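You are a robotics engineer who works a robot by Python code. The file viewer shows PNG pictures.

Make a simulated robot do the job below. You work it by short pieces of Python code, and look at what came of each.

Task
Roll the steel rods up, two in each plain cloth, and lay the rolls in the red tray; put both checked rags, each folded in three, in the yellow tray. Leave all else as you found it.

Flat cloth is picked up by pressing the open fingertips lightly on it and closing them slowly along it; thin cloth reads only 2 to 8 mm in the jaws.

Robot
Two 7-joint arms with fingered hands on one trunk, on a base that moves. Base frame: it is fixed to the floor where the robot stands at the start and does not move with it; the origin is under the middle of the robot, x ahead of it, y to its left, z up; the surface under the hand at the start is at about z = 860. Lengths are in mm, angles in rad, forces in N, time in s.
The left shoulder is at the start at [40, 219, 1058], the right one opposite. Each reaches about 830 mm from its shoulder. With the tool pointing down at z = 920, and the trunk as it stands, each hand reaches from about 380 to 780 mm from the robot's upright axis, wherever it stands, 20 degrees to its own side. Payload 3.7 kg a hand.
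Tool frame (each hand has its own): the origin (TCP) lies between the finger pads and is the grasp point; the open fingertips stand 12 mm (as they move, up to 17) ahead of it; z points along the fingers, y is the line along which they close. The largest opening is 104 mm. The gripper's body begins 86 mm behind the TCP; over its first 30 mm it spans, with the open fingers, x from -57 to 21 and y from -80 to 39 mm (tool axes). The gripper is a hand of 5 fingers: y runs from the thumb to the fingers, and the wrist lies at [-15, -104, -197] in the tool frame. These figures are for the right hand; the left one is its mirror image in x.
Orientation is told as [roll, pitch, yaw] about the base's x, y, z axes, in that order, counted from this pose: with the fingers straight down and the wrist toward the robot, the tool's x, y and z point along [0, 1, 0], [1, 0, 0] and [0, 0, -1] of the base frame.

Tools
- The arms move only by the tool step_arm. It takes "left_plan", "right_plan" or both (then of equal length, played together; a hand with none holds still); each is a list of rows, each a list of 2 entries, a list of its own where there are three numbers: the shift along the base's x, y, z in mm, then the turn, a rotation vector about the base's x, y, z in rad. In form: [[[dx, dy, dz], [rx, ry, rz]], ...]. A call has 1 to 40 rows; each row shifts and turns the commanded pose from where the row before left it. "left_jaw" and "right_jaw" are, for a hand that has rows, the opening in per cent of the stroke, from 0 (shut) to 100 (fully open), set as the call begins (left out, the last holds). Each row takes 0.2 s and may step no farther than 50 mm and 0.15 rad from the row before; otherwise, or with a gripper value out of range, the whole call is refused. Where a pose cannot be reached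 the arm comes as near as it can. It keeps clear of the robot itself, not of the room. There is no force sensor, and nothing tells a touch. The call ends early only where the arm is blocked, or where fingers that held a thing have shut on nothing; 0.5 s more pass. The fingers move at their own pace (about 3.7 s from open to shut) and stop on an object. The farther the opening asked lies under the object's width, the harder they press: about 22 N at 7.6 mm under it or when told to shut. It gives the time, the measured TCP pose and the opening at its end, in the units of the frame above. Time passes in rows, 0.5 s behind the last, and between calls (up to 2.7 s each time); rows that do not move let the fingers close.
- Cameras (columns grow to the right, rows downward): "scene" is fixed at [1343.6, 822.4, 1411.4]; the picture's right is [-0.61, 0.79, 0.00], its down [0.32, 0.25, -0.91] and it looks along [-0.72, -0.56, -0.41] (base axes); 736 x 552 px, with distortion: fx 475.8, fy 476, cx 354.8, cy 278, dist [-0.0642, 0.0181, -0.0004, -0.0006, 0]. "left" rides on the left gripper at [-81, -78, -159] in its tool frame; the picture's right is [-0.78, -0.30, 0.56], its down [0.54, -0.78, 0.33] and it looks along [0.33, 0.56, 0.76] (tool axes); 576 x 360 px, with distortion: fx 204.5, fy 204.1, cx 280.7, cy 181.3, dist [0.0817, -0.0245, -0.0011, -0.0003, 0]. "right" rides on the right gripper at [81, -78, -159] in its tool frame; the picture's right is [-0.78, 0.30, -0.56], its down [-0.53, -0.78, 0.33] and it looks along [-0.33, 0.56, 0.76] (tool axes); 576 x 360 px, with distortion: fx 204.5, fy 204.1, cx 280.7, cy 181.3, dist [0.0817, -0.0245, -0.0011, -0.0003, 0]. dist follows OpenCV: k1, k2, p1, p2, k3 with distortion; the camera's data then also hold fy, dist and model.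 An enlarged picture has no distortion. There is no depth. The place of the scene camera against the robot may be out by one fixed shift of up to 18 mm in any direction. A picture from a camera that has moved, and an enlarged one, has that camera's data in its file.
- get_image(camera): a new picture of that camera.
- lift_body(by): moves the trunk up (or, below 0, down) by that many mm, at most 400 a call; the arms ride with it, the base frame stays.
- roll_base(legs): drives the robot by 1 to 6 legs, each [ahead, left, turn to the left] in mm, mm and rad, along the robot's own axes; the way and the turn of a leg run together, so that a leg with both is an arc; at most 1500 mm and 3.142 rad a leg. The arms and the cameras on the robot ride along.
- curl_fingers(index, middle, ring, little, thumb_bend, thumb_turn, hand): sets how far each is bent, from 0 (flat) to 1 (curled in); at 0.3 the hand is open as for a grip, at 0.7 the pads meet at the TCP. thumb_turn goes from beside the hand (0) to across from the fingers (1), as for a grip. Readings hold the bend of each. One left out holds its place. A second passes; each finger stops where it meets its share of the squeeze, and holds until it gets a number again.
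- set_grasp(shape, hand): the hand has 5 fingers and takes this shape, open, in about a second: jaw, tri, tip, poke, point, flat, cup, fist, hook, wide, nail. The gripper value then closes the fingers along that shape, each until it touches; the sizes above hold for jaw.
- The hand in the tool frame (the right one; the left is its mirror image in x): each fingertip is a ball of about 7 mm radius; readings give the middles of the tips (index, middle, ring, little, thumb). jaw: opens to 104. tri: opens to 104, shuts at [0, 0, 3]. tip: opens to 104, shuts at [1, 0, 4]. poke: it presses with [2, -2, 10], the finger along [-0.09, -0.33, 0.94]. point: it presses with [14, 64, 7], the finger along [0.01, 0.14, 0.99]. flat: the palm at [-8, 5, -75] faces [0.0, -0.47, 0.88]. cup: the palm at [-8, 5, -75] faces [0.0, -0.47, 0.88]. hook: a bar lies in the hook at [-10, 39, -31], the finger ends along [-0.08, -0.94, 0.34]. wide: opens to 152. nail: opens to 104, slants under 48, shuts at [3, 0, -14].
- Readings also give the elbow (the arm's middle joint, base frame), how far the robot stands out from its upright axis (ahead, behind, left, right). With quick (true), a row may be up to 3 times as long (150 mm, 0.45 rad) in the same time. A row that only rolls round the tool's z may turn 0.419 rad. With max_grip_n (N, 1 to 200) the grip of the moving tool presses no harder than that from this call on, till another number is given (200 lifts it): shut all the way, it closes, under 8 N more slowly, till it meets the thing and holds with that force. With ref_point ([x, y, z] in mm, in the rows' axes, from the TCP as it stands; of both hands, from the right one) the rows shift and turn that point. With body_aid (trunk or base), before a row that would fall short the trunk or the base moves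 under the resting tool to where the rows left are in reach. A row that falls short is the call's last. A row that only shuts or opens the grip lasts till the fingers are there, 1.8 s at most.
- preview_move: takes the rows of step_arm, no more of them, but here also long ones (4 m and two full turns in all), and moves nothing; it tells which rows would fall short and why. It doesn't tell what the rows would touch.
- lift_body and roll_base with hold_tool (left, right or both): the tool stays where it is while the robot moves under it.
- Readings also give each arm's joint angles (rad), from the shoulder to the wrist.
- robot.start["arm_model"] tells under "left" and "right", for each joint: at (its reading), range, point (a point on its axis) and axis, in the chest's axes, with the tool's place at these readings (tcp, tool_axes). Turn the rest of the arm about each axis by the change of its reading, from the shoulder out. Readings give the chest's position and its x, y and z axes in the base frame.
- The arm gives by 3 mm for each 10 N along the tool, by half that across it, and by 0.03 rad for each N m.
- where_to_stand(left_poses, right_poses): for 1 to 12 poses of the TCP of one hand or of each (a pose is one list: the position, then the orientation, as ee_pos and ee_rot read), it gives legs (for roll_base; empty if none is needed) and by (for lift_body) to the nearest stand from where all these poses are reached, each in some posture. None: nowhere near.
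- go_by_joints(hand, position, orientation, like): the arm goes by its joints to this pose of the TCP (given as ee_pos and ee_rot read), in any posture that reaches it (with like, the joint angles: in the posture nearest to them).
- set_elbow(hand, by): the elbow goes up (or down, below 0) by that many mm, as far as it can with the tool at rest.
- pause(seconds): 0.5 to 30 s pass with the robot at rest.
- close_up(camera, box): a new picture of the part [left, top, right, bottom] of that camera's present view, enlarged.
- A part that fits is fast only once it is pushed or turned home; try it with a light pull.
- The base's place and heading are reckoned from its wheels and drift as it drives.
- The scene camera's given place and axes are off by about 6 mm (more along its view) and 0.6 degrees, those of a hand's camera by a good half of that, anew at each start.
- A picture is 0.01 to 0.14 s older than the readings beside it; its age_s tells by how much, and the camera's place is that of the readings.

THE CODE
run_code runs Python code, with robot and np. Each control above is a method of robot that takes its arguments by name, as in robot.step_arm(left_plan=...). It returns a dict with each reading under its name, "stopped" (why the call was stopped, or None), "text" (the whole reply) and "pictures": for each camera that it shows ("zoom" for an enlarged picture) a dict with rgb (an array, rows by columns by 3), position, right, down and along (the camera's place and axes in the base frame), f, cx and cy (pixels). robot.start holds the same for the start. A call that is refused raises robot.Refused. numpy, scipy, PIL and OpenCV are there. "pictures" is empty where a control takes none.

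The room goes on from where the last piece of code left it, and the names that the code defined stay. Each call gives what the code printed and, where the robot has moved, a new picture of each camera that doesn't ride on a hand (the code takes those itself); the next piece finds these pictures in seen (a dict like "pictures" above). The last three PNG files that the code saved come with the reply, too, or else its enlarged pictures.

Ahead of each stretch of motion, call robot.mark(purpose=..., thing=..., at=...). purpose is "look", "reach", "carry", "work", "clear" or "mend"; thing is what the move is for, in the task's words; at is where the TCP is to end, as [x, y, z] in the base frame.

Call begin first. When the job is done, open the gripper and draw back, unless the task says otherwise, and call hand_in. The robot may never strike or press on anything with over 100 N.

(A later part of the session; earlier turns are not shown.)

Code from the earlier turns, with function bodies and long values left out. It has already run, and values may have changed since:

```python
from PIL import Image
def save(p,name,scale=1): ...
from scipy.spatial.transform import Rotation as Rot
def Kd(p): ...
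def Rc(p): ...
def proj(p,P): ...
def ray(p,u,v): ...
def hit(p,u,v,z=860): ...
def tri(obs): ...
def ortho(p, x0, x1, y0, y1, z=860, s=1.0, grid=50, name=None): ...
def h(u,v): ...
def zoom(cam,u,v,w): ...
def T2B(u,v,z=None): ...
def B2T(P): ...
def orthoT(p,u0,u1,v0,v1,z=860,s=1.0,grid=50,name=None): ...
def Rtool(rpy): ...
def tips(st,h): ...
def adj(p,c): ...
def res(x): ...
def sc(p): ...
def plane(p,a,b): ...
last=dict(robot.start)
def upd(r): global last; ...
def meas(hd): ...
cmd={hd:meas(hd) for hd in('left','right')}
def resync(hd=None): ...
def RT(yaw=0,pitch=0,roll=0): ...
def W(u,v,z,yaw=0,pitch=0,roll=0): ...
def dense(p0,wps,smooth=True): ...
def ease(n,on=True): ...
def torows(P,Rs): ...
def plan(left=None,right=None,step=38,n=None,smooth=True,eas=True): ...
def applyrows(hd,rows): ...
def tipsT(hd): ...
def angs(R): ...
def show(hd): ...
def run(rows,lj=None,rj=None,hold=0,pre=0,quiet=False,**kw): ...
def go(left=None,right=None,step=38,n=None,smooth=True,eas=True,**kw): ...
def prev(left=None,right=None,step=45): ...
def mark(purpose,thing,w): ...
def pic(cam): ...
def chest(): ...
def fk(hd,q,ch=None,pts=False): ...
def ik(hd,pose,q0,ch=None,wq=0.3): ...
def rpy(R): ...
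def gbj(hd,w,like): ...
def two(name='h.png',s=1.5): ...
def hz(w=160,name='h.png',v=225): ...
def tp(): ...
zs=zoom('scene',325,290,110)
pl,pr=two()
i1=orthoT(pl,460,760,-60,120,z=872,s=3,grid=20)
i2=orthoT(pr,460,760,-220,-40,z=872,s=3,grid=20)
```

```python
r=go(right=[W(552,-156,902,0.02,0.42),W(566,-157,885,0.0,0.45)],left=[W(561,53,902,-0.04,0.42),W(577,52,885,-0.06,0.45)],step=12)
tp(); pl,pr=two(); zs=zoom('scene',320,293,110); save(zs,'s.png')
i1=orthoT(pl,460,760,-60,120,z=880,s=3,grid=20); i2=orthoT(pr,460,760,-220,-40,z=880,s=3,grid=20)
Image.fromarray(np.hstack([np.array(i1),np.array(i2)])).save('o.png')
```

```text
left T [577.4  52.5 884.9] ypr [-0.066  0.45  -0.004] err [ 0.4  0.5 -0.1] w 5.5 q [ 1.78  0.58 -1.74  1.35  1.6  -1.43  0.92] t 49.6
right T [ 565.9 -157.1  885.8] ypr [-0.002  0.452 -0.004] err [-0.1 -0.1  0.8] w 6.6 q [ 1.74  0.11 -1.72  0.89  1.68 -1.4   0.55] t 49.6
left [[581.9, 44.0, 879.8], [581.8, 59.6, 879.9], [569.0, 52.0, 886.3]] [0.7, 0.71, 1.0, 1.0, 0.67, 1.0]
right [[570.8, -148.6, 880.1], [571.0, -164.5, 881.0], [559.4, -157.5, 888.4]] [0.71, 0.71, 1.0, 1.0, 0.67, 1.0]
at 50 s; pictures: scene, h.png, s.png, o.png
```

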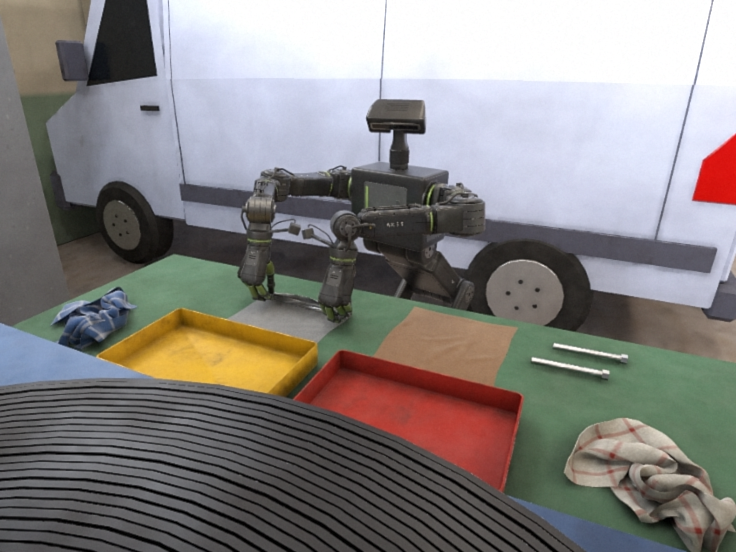

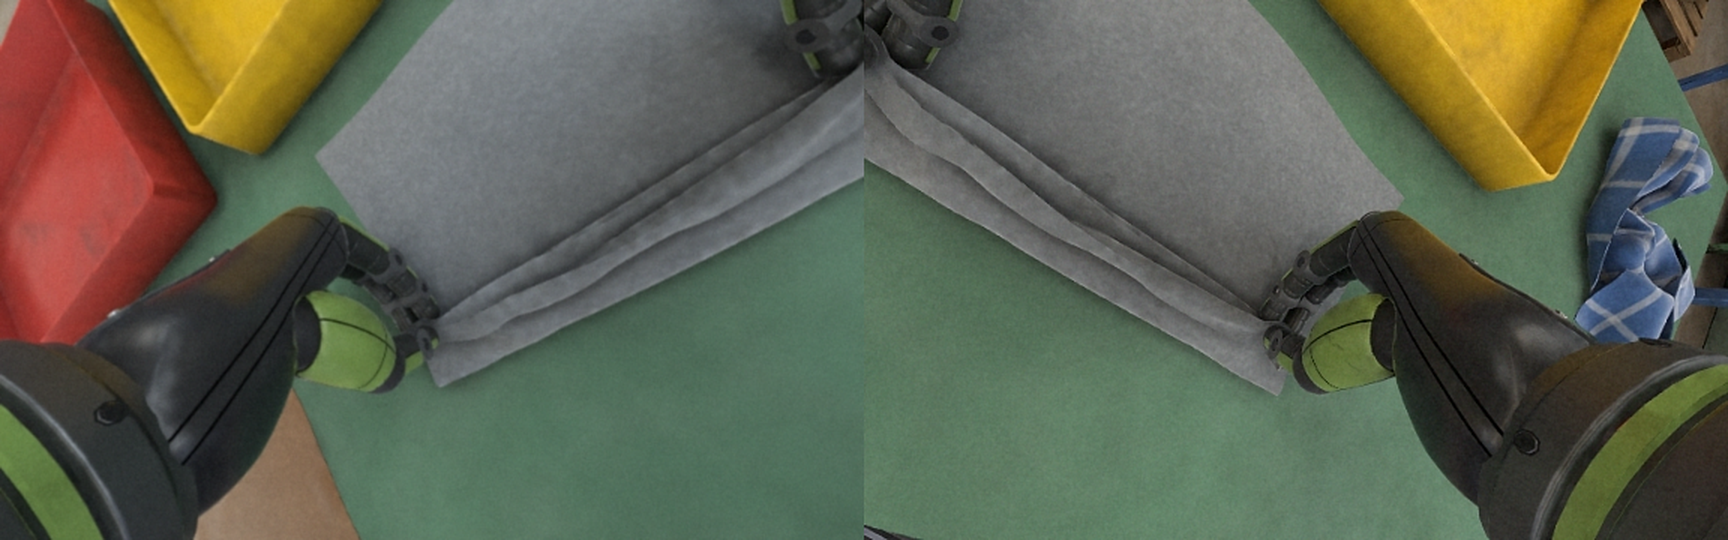

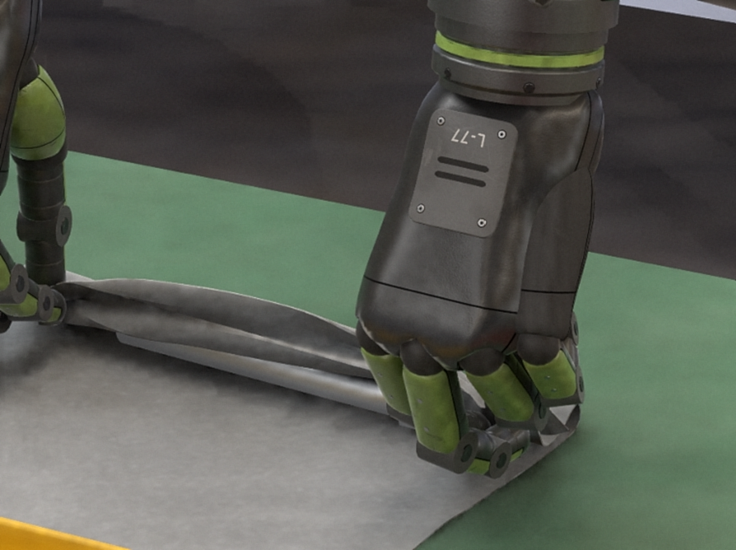

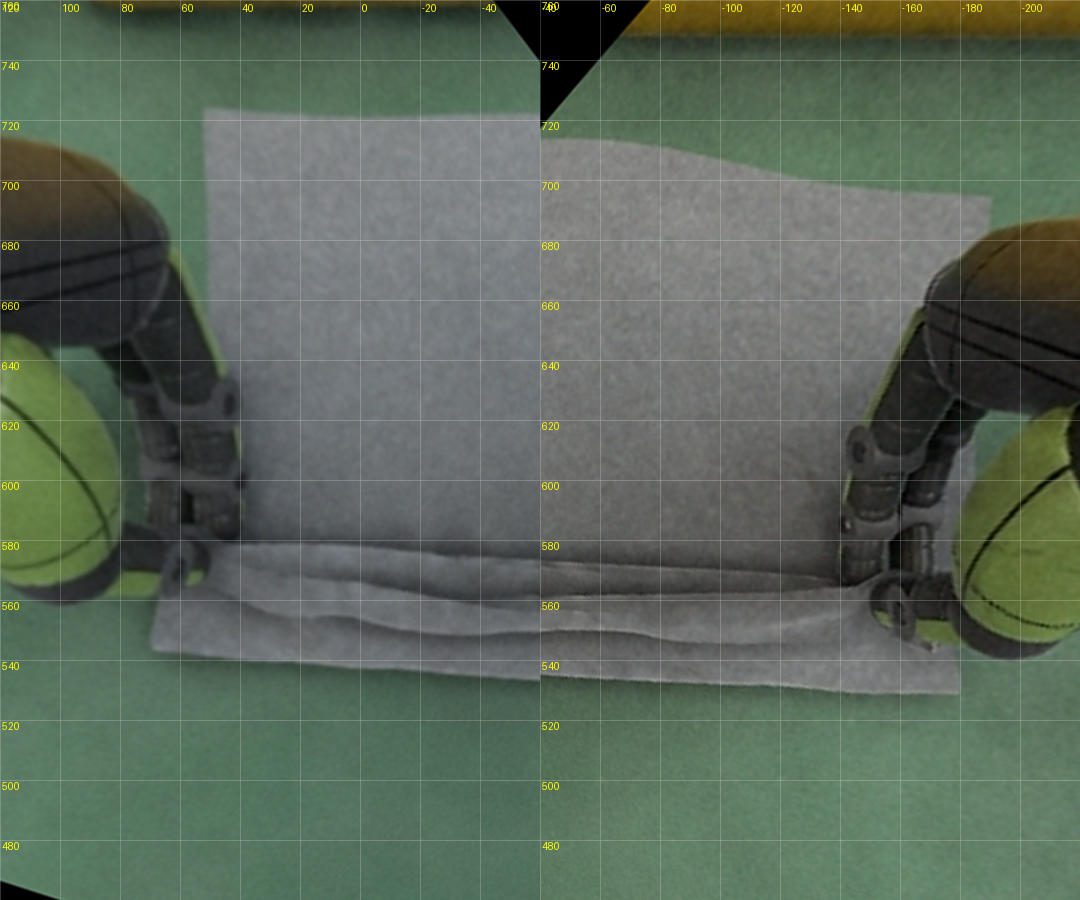

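```python
mark('clear','plain cloth',W(570,-170,925))
r=go(right=[W(574,-157,888,0.0,0.42)],left=[W(585,52,888,-0.06,0.42)],n=4,eas=False,lj=26,rj=26)
r=go(right=[W(578,-163,905,0.0,0.35),W(565,-166,935,0.0,0.2)],left=[W(589,60,905,-0.06,0.35),W(575,72,935,-0.06,0.2)],step=20)
pl,pr=two(); zs=zoom('scene',320,295,110); save(zs,'s.png')
i1=orthoT(pl,460,760,-60,120,z=880,s=3,grid=20); i2=orthoT(pr,460,760,-220,-40,z=880,s=3,grid=20)
Image.fromarray(np.hstack([np.array(i1),np.array(i2)])).save('o.png')
```

```text
left T [585.1  51.6 888.2] ypr [-0.064  0.427 -0.   ] err [ 0.1 -0.4  0.2] w 28.2 q [ 1.78  0.57 -1.74  1.33  1.58 -1.42  0.92] t 51.5
right T [ 573.5 -157.1  889.4] ypr [0.001 0.419 0.001] err [-0.5 -0.1  1.4] w 26.6 q [ 1.74  0.11 -1.72  0.88  1.66 -1.38  0.55] t 51.5
left T [574.8  71.3 935.5] ypr [-0.064  0.206 -0.004] err [-0.2 -0.7  0.5] w 28.2 q [ 1.89  0.72 -1.73  1.62  1.42 -1.39  1.07] t 52.8
right T [ 564.2 -166.1  936.1] ypr [-0.001  0.201  0.003] err [-0.8 -0.1  1.1] w 26.6 q [ 1.86  0.3  -1.74  1.26  1.56 -1.24  0.77] t 52.8
at 53 s; pictures: scene, h.png, s.png, o.png
```

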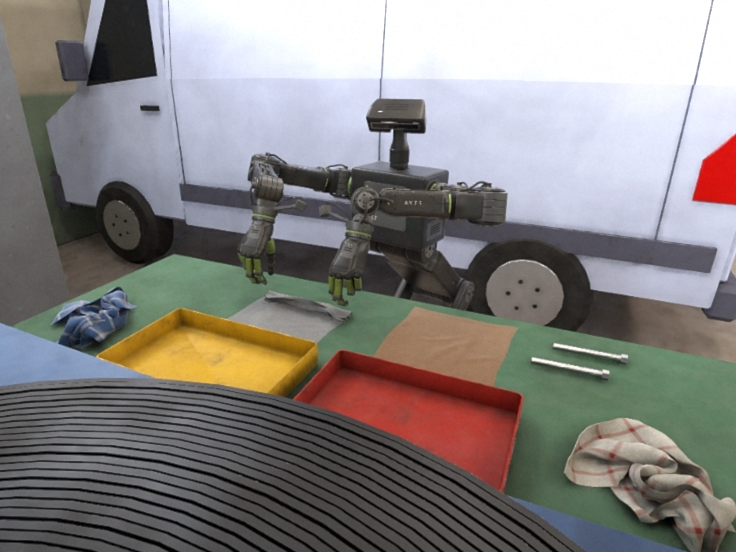

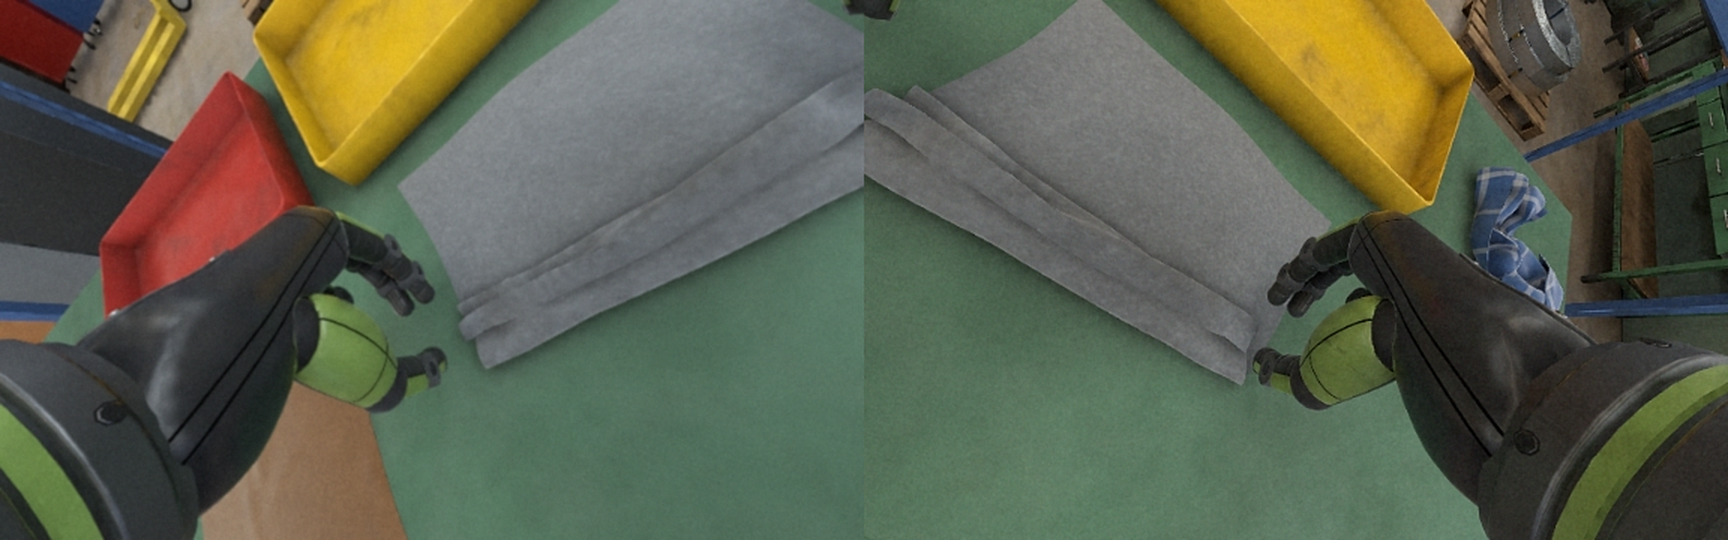

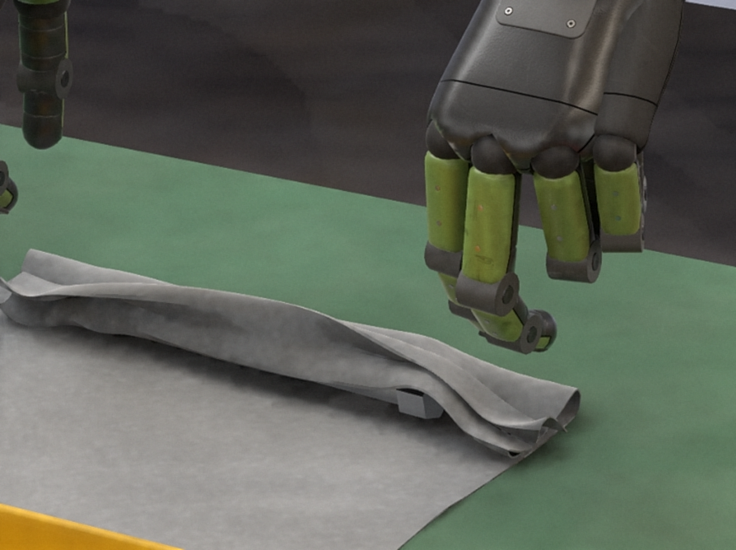

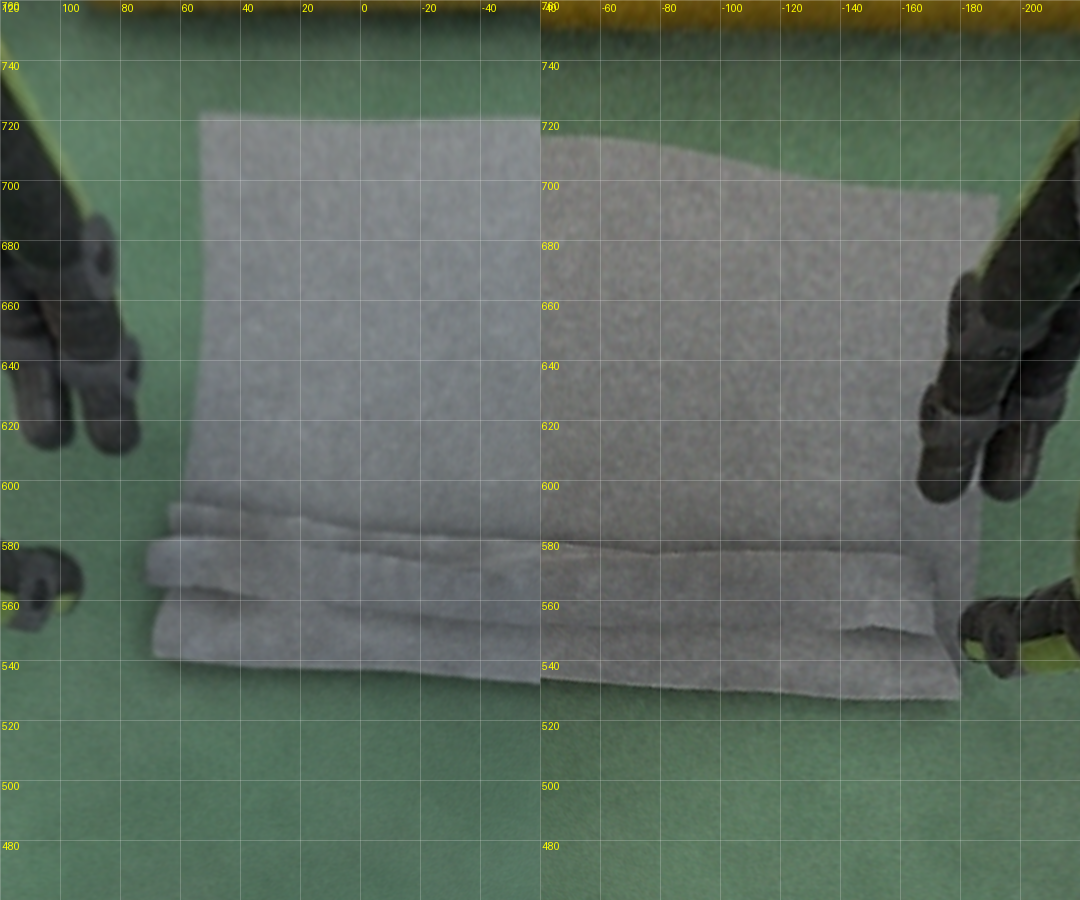

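```python
for hd in('right','left'):
    q=last[hd+'_joint angles']
    for w in [W(520,-70,935,-0.06,-0.1),W(452,-38,900,-0.06,-0.45),W(450,-38,868,-0.06,-0.45),W(550,-44,868,-0.06,-0.45),W(640,-50,868,-0.06,-0.45),W(370,-38,868,-0.06,-0.45)]:
        q,e=ik(hd,w,q); J=fk(hd,q,pts=True)[2]; print(hd,q.round(2),round(e,1),B2T(J[3]).round(),B2T(J[5]).round())
r=prev(right=[W(520,-70,935,-0.06,-0.1),W(452,-38,900,-0.06,-0.45),W(450,-38,868,-0.06,-0.45),W(640,-50,868,-0.06,-0.45)],left=[W(560,140,960,-0.06,0.1)])
```

```text
right [ 1.88  0.24 -1.73  1.7   1.11 -1.27  1.43] 0.0 [ 273. -343. 1151.] [ 396.  -77. 1121.]
right [ 1.79  0.16 -1.84  2.12  0.57 -1.6   1.93] 0.0 [ 289. -322. 1120.] [ 272.  -42. 1032.]
right [ 1.73  0.14 -1.91  2.11  0.49 -1.6   1.98] 0.0 [ 294. -317. 1101.] [ 270.  -42. 1000.]
right [ 1.71  0.14 -1.91  1.77  0.5  -1.3   1.82] 0.0 [ 295. -315. 1097.] [ 370.  -48. 1000.]
right [ 1.67  0.05 -1.91  1.36  0.56 -1.03  1.66] 0.0 [ 304. -288. 1084.] [ 460.  -54. 1000.]
right [ 1.7   0.08 -1.9   2.35  0.52 -1.87  2.12] 0.0 [ 301. -297. 1094.] [ 190.  -42. 1000.]
left [ 1.88  0.4  -1.73  1.83  1.09 -1.48  1.63] 0.0 [ 392.  245. 1146.] [ 398.  -48. 1121.]
left [ 1.81  0.38 -1.89  2.3   0.63 -1.82  2.08] 0.0 [ 398.  237. 1123.] [ 273.  -12. 1032.]
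left [ 1.74  0.35 -1.96  2.29  0.55 -1.82  2.13] 0.0 [ 402.  229. 1103.] [ 271.  -12. 1000.]
left [ 1.76  0.43 -1.99  2.    0.51 -1.5   1.96] 0.0 [ 399.  254. 1107.] [ 371.  -18. 1000.]
left [ 1.74  0.4  -1.99  1.66  0.53 -1.23  1.81] 0.0 [ 401.  245. 1101.] [ 461.  -24. 1000.]
left [ 1.86  0.1  -2.02  2.44  0.78 -1.99  2.5 ] 0.0 [ 392.  151. 1139.] [ 191.  -12. 1000.]
every row is in reach
left fingertips at the last pose, as now bent (base frame): [[537.0, 253.0, 955.0], [534.0, 270.0, 955.0], [511.0, 283.0, 1016.0], [509.0, 294.0, 1023.0], [494.0, 255.0, 960.0]]
right fingertips at the last pose, as now bent (base frame): [[653.0, 101.0, 874.0], [657.0, 84.0, 875.0], [609.0, 60.0, 916.0], [607.0, 49.0, 922.0], [617.0, 87.0, 857.0]]
at 53 s; pictures: scene
```

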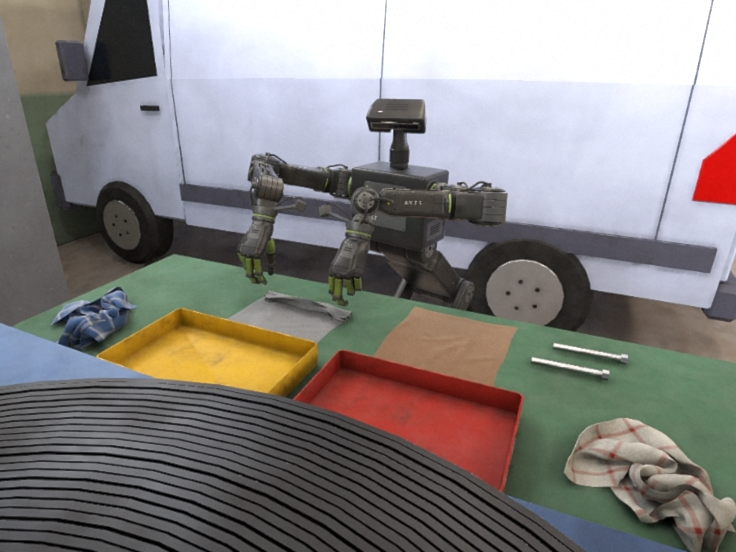

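```python
mark('reach','plain cloth',W(490,-40,820))
r=upd(robot.set_grasp(shape='flat',hand='right'))
print(last['right_fingertips'],last['right_bend'],last['right_grip_width'])
FT=np.array(last['right_fingertips'])
n_=np.array([0,-0.47,0.88]); n_/=np.linalg.norm(n_); a_=np.array([0,n_[2],-n_[1]])
print(np.c_[(FT-[-8,5,-75])@a_,FT[:,0],(FT-[-8,5,-75])@n_].round(1))
zs=zoom('scene',265,245,110); zl=zoom('left',480,60,200); zr=zoom('right',340,180,300)
```

```text
[[12.0, 92.4, -21.1], [-11.3, 101.4, -13.5], [-33.0, 88.8, -14.9], [-54.6, 67.8, -28.1], [46.0, 53.2, -46.1]] [0.04, 0.04, 0.07, 0.14, 0.34, 0.11] 95.9
[[102.5  12.    6.4]
 [114.  -11.3   8.8]
 [102.2 -33.   13.5]
 [ 77.5 -54.6  11.8]
 [ 56.1  46.    2.8]]
at 54 s; pictures: scene, 114_zoom.png, 115_zoom.png, 116_zoom.png
```

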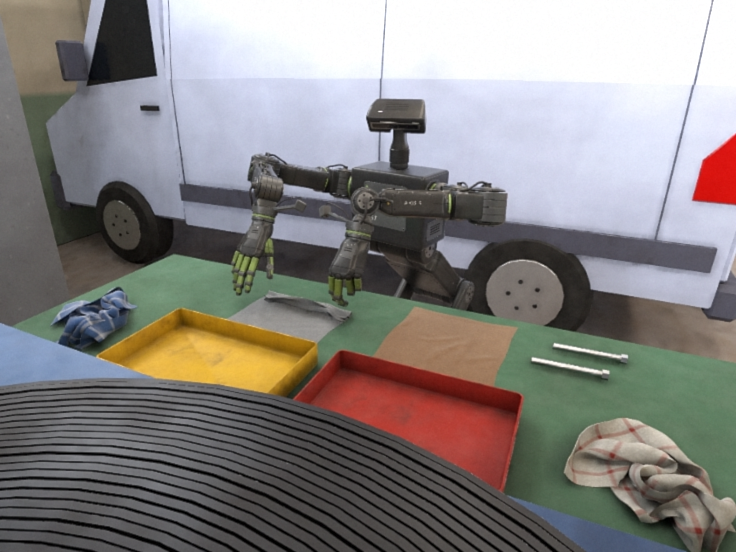

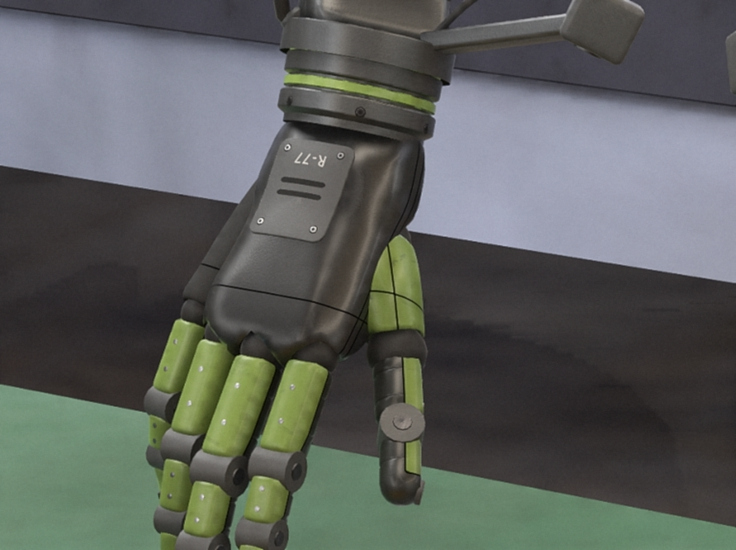

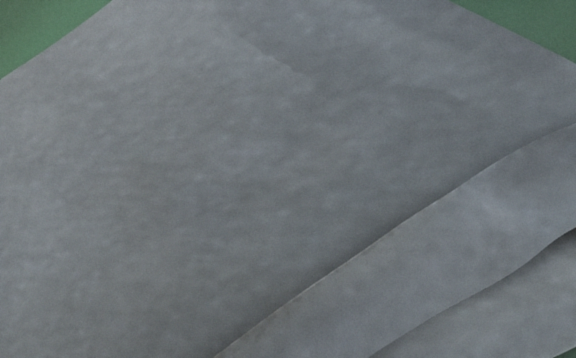

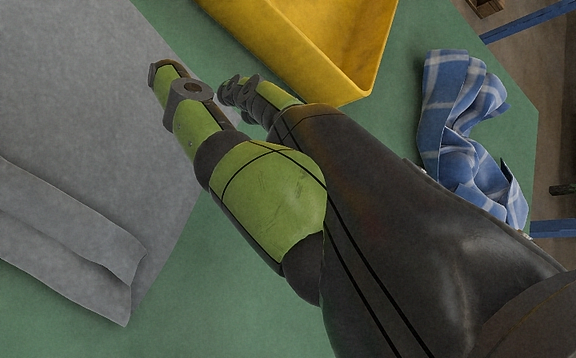

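```python
r=upd(robot.curl_fingers(index=0.0,middle=0.0,ring=0.0,little=0.03,thumb_bend=0.15,thumb_turn=0.0,hand='right'))
FT=np.array(last['right_fingertips']); print(FT,last['right_bend'])
def ban(P): P=np.atleast_2d(P); return np.c_[(P-[-8,5,-75])@a_,P[:,0],(P-[-8,5,-75])@n_].round(1)
print(ban(FT))
zs=zoom('scene',258,258,110); save(zs,'s.png',1.5)
print((proj(sc(zs),[T2B(*t) for t in tipsT('right')])*1.5).round())
```

```text
[[ 11.9  96.5 -24.6]
 [-10.9 106.3 -18.6]
 [-32.1  98.1 -24. ]
 [-54.3  73.7 -34.2]
 [ 98.    6.  -63.3]] [0.0, 0.0, 0.0, 0.04, 0.33, 0.04]
[[104.5  11.9   1.4]
 [115.9 -10.9   2. ]
 [106.1 -32.1   1.1]
 [ 79.8 -54.3   3.6]
 [  6.4  98.    9.8]]
[[425. 731.]
 [331. 757.]
 [276. 706.]
 [255. 604.]
 [893. 461.]]
at 56 s; pictures: scene, s.png
```

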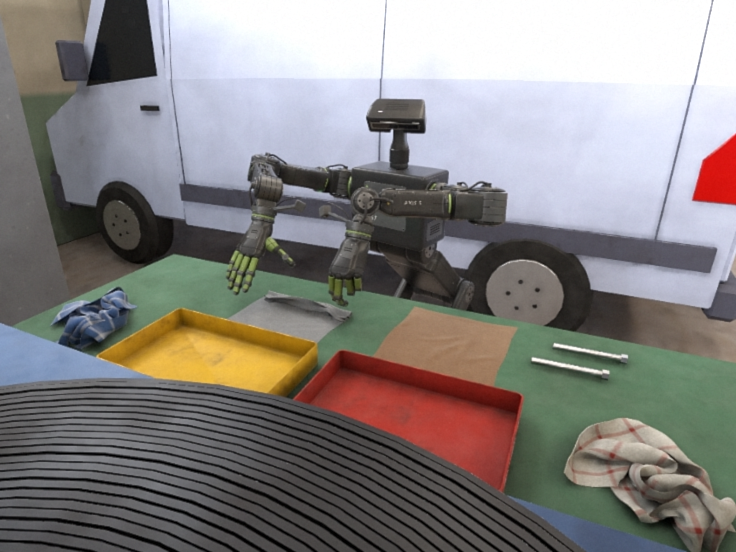

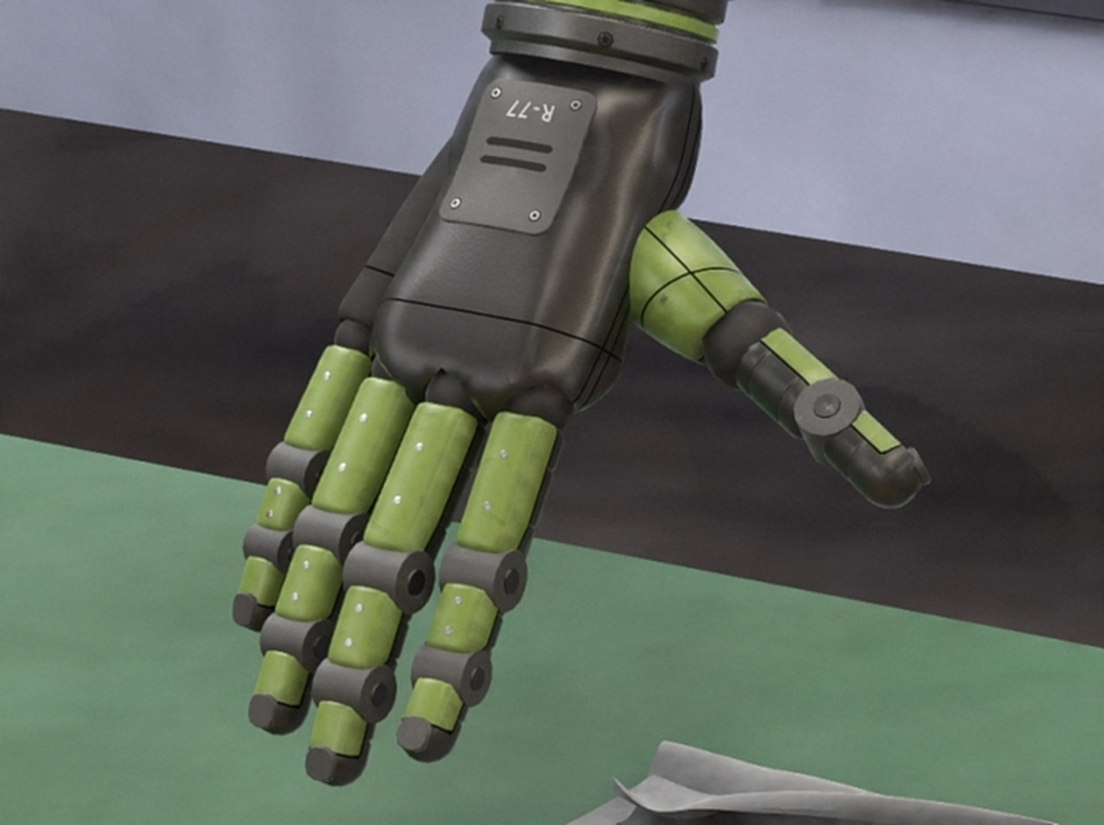

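```python
P,Rm=meas('right'); z_=sc(zs)
def on_x(u,v,x):
    o=Rm.T@(z_['position']-P); d=Rm.T@ray(z_,(u+0.5)/1.5-0.5,(v+0.5)/1.5-0.5); return o+d*(x-o[0])/d[0]
for nm,u,v,x in [('itip',427,733,11.9),('iDIP',477,676,19.5),('iPIP',510,578,20),('iMCP',535,420,11),('mtip',335,758,-10.9),('mDIP',378,690,-3),('mPIP',416,582,-2),('mMCP',448,405,-11)]:
    print(nm,ban(on_x(u,v,x)))
```

```text
itip [[104.4  11.9   2.2]]
iDIP [[87.9 19.5  0.3]]
iPIP [[63.1 20.  -5.2]]
iMCP [[ 22.8  11.  -11.5]]
mtip [[115.3 -10.9   3.5]]
mDIP [[98.1 -3.  -3.1]]
mPIP [[70.7 -2.  -9.3]]
mMCP [[ 25.5 -11.  -16.8]]
at 56 s; pictures: none, as the robot has not moved
```

```python
r=upd(robot.curl_fingers(thumb_bend=0.0,hand='right'))
FT=np.array(last['right_fingertips']); print(ban(FT),last['right_bend'])
PF=-np.arctan2(0.47,0.88)
def flatpose(u,v,z,a,yaw=0,d=0.0,roll=0,hd='right'):
    # pose with the finger underside point (a along the fingers) at (u,v,z)
    nu=9-(104-a)*0.135
    pt=np.array([-10 if hd=='right' else 10,5,-75.])+a*a_+nu*n_
    R=RT(yaw,PF-d,roll); return (T2B(u,v,z)-R@pt,R)
w0=flatpose(556,-50,905,98,-0.06)
print(B2T(w0[0]),[B2T(w0[0]+w0[1]@t).round() for t in FT])
path=[W(530,-120,905,-0.03,-0.15),flatpose(556,-55,925,98,-0.06),w0]
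r=prev(right=path+[flatpose(556,-50,884,98,-0.06),flatpose(620,-54,884,36,-0.06)],left=[W(560,150,965,-0.06,0.05)])
```

```text
[[105.1  12.6  -3.5]
 [115.9 -10.9   2. ]
 [106.1 -32.1   1.1]
 [ 79.8 -54.3   3.6]
 [-43.2 109.2   9.3]] [0.0, 0.0, 0.0, 0.04, 0.25, 0.0]
[489.643 -35.996 844.679] [array([564., -28., 917.]), array([574., -52., 911.]), array([563., -73., 912.]), array([535., -93., 910.]), array([422.,  77., 904.])]
every row is in reach
left fingertips at the last pose, as now bent (base frame): [[535.0, 262.0, 960.0], [532.0, 280.0, 960.0], [506.0, 292.0, 1020.0], [503.0, 303.0, 1027.0], [492.0, 265.0, 963.0]]
right fingertips at the last pose, as now bent (base frame): [[681.0, 114.0, 888.0], [695.0, 93.0, 883.0], [689.0, 70.0, 884.0], [667.0, 45.0, 881.0], [520.0, 186.0, 876.0]]
at 57 s; pictures: scene
```

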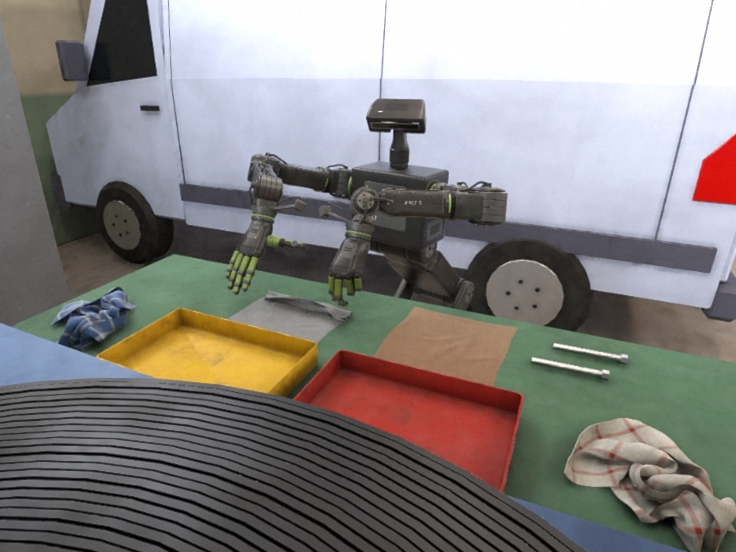

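```python
DD=-0.03
w0=flatpose(555,-43,903,98,-0.06,DD)
path=[W(530,-120,908,-0.03,-0.15),flatpose(556,-50,922,98,-0.06,DD),w0]
rows=plan(right=path,left=[W(560,150,965,-0.06,0.05)],step=32)
p_,R_=cmd['right']
for d,rv in rows['right']:
    p_=p_+d;R_=Rot.from_rotvec(rv).as_matrix()@R_; print(np.array([B2T(p_+R_@t) for t in FT])[[1,3,4]].round().tolist())
r=run(rows)
print(tipsT('right').round(1))
pl,pr=two(); zs=zoom('scene',320,290,123); save(zs,'s.png')
```

```text
[[668.0, -173.0, 936.0], [637.0, -216.0, 956.0], [536.0, -52.0, 1023.0]]
[[656.0, -162.0, 940.0], [624.0, -204.0, 956.0], [517.0, -39.0, 1013.0]]
[[643.0, -146.0, 942.0], [608.0, -189.0, 955.0], [497.0, -22.0, 999.0]]
[[626.0, -127.0, 942.0], [590.0, -169.0, 952.0], [476.0, -2.0, 983.0]]
[[604.0, -96.0, 940.0], [566.0, -138.0, 946.0], [452.0, 30.0, 965.0]]
[[582.0, -65.0, 934.0], [544.0, -106.0, 936.0], [430.0, 64.0, 942.0]]
[[574.0, -50.0, 923.0], [535.0, -91.0, 923.0], [422.0, 80.0, 921.0]]
[[573.0, -45.0, 909.0], [534.0, -86.0, 908.0], [421.0, 84.0, 906.0]]
left T [560.1 150.1 965.3] ypr [-0.06   0.054 -0.002] err [0.1 0.1 0.3] w 28.2 q [ 1.99  1.   -1.74  1.86  1.33 -1.37  1.04] t 59.2
right T [486.2 -29.8 845.7] ypr [-0.055 -0.457 -0.003] err [-0.6 -1.   1. ] w 169.6 q [ 1.74  0.09 -2.    1.96  0.47 -1.47  2.01] t 59.2
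[[563.4 -21.4 915.2]
 [572.7 -45.5 909.3]
 [561.8 -66.1 910.6]
 [534.1 -86.8 909.1]
 [411.4  81.8 906.1]]
at 59 s; pictures: scene, h.png, s.png
```

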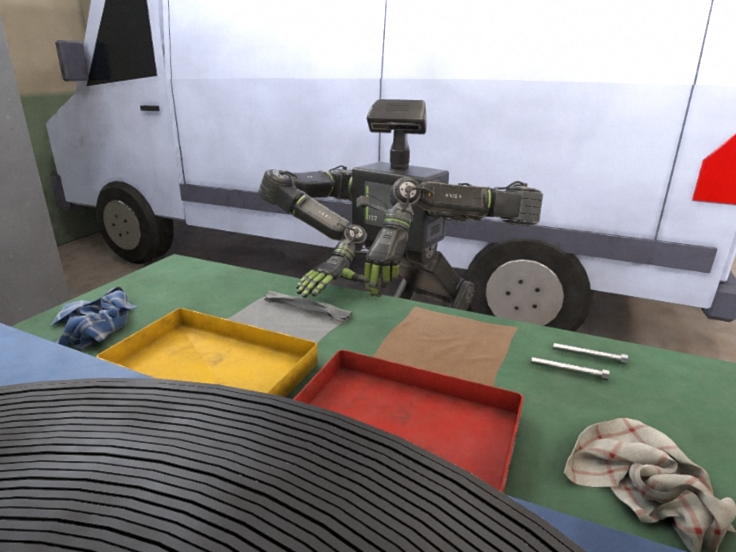

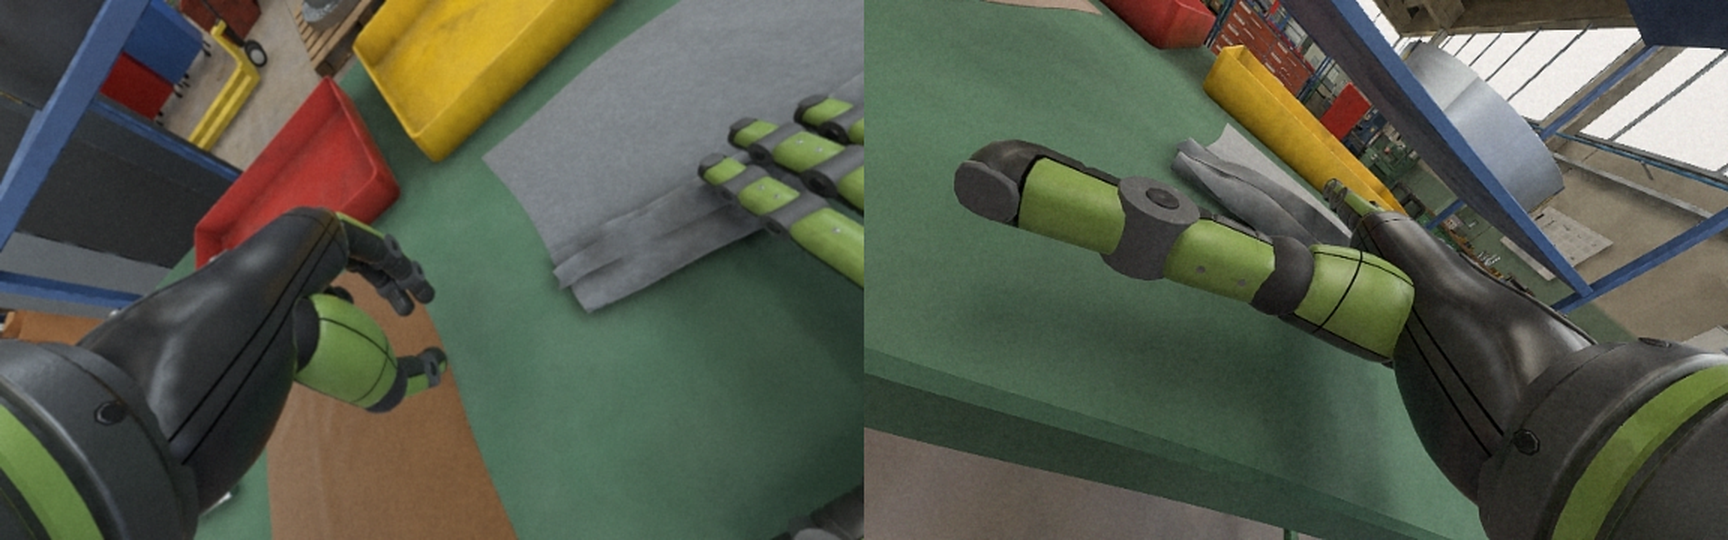

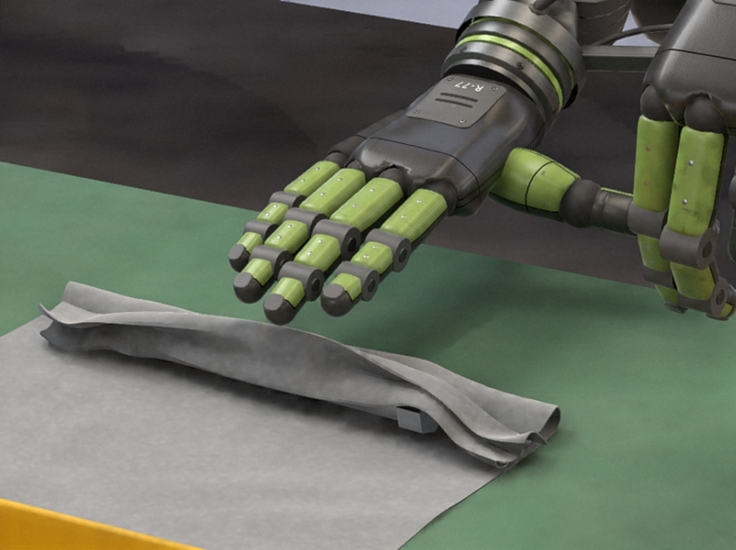

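```python
mark('work','plain cloth',flatpose(620,-47,882,40,-0.06,DD))
r=go(right=[flatpose(555,-43,883,98,-0.06,DD)],n=3)
print(tipsT('right').round(1),last['right_bend'],ban(np.array(last['right_fingertips'])))
def look(cu=320,cv=290,w=123):
    global zs,pl,pr
    pl,pr=two(); zs=zoom('scene',cu,cv,w); save(zs,'s.png')
look()
```

```text
right T [486.5 -29.1 826. ] ypr [-0.059 -0.461  0.   ] err [-0.4 -0.2  1.3] w 169.6 q [ 1.69  0.08 -2.02  1.95  0.42 -1.47  2.03] t 60.3
[[563.4 -21.  895.8]
 [572.6 -45.1 889.9]
 [561.7 -65.7 891.1]
 [534.  -86.3 889.4]
 [411.7  82.6 886.4]] [0.0, 0.0, 0.0, 0.04, 0.0, 0.0] [[105.1  12.6  -3.5]
 [115.9 -10.9   2. ]
 [106.1 -32.1   1.1]
 [ 79.8 -54.3   3.6]
 [-52.1 107.1  10.6]]
at 60 s; pictures: scene, h.png, s.png
```

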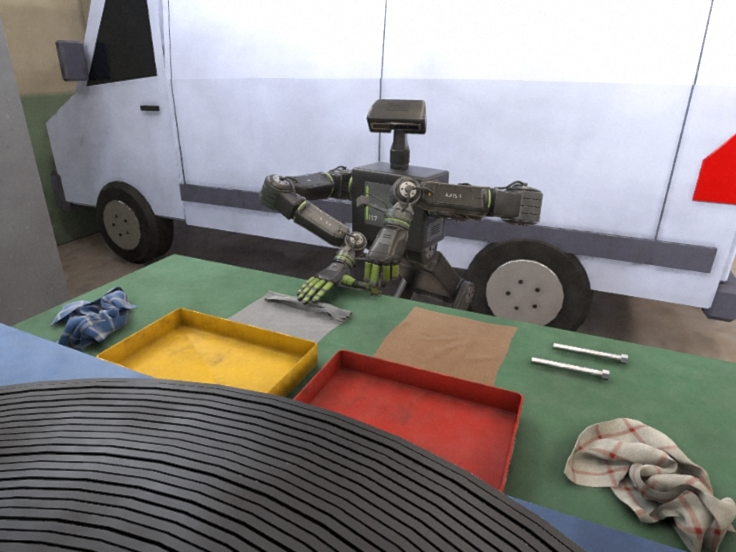

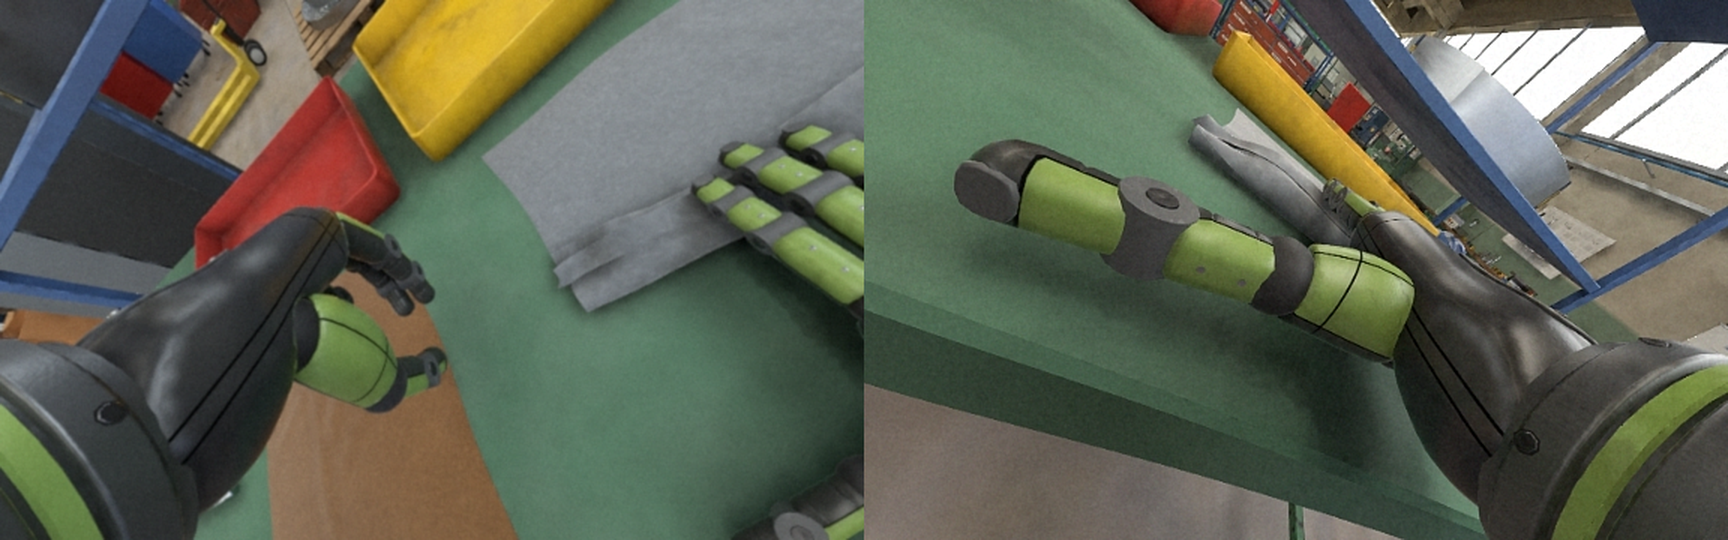

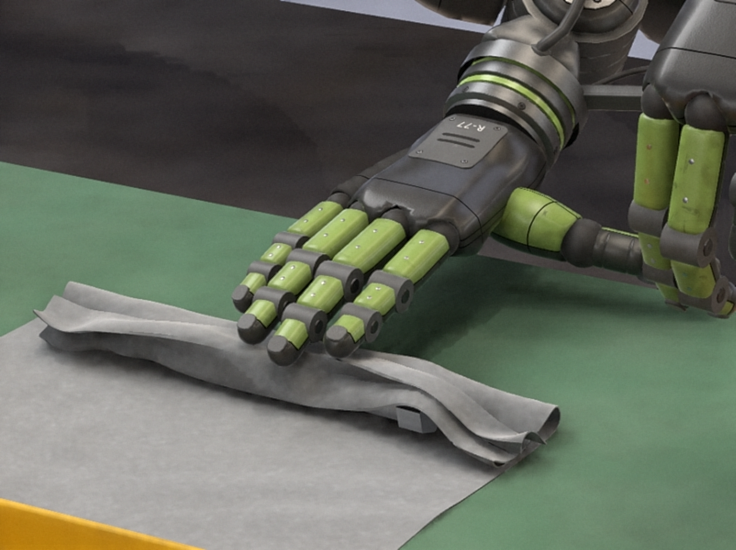

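```python
r=go(right=[flatpose(555,-43,878,98,-0.06,DD)],n=1)
print(tipsT('right').round(1),last['right_bend'],ban(np.array(last['right_fingertips'])))
zs=zoom('scene',320,290,100)
```

```text
right T [486.3 -29.  821.4] ypr [-0.059 -0.461  0.   ] err [-0.6 -0.2  1.7] w 169.6 q [ 1.68  0.08 -2.03  1.94  0.4  -1.47  2.04] t 61.0
[[563.2 -21.  891.2]
 [572.4 -45.1 885.3]
 [561.5 -65.6 886.5]
 [533.8 -86.2 884.8]
 [411.5  82.7 881.8]] [0.0, 0.0, 0.0, 0.04, 0.0, 0.0] [[105.1  12.6  -3.5]
 [115.9 -10.9   2. ]
 [106.1 -32.1   1.1]
 [ 79.8 -54.3   3.6]
 [-52.1 107.1  10.6]]
at 61 s; pictures: scene, 135_zoom.png
```

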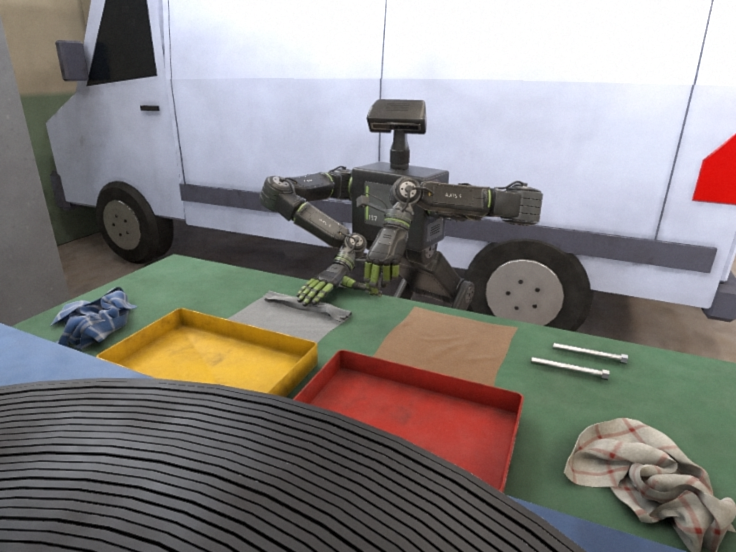

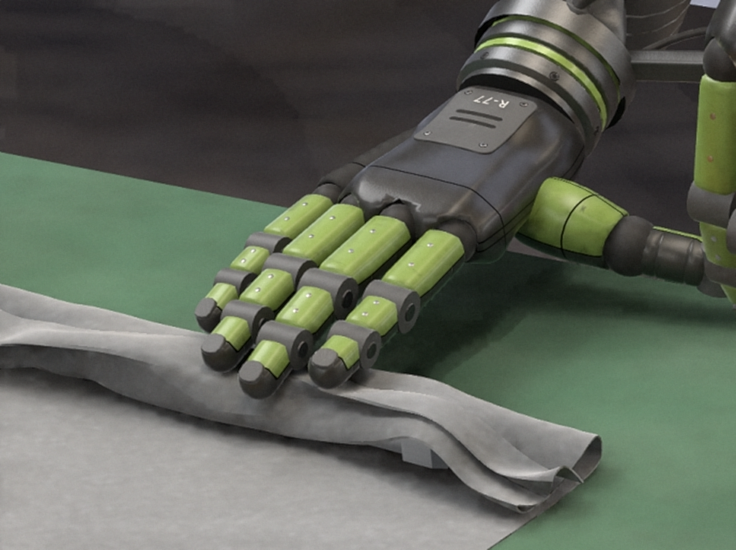

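```python
pr=pic('right')
X,e=tri([(pr,327,193),(sc(zs),577,218)]); print(B2T(X).round(1),e)
d=np.linalg.norm(X-sc(zs)['position']); print('radius',d*40/zs['f'])
X2,e=tri([(pr,277,183),(sc(zs),628,245)]); print(B2T(X2).round(1),e)
X3,e=tri([(pr,84,113),(sc(zs),*proj(sc(zs),T2B(*tipsT('right')[4]))[0])]); print(B2T(X3).round(1),e)
```

```text
[423.8   5.4 896.5] [np.float64(0.6768242343833953), np.float64(0.6768242343835519)]
radius 14.91809102016966
[422.9  26.7 888.1] [np.float64(0.4591706628028816), np.float64(0.4591706628029163)]
[410.4  85.3 881.9] [np.float64(2.8865685125361766), np.float64(2.8865685125360545)]
at 61 s; pictures: none, as the robot has not moved
```

```python
DD=-0.05; RL=0.025
def fp(dlt,z,u0=555,v0=-43,a0=98,yaw=-0.06): return flatpose(u0+dlt*np.cos(yaw),v0+dlt*np.sin(yaw),z,a0-dlt,yaw,DD,RL)
r=go(right=[fp(1,876),fp(25,876)],n=6,smooth=False)
print(tipsT('right').round(1),last['right_bend'])
look(315,295,110)
```

```text
right T [535.4 -31.9 817.5] ypr [-0.059 -0.447  0.017] err [-0.  -1.   2.8] w 169.6 q [ 1.66  0.08 -2.02  1.76  0.41 -1.3   1.96] t 62.7
[[613.1 -24.3 886.4]
 [622.4 -48.2 880.1]
 [611.6 -68.9 881.1]
 [585.3 -90.5 882.4]
 [460.6  78.3 880.6]] [0.0, 0.0, 0.0, 0.0, 0.0, 0.0]
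at 63 s; pictures: scene, h.png, s.png
```

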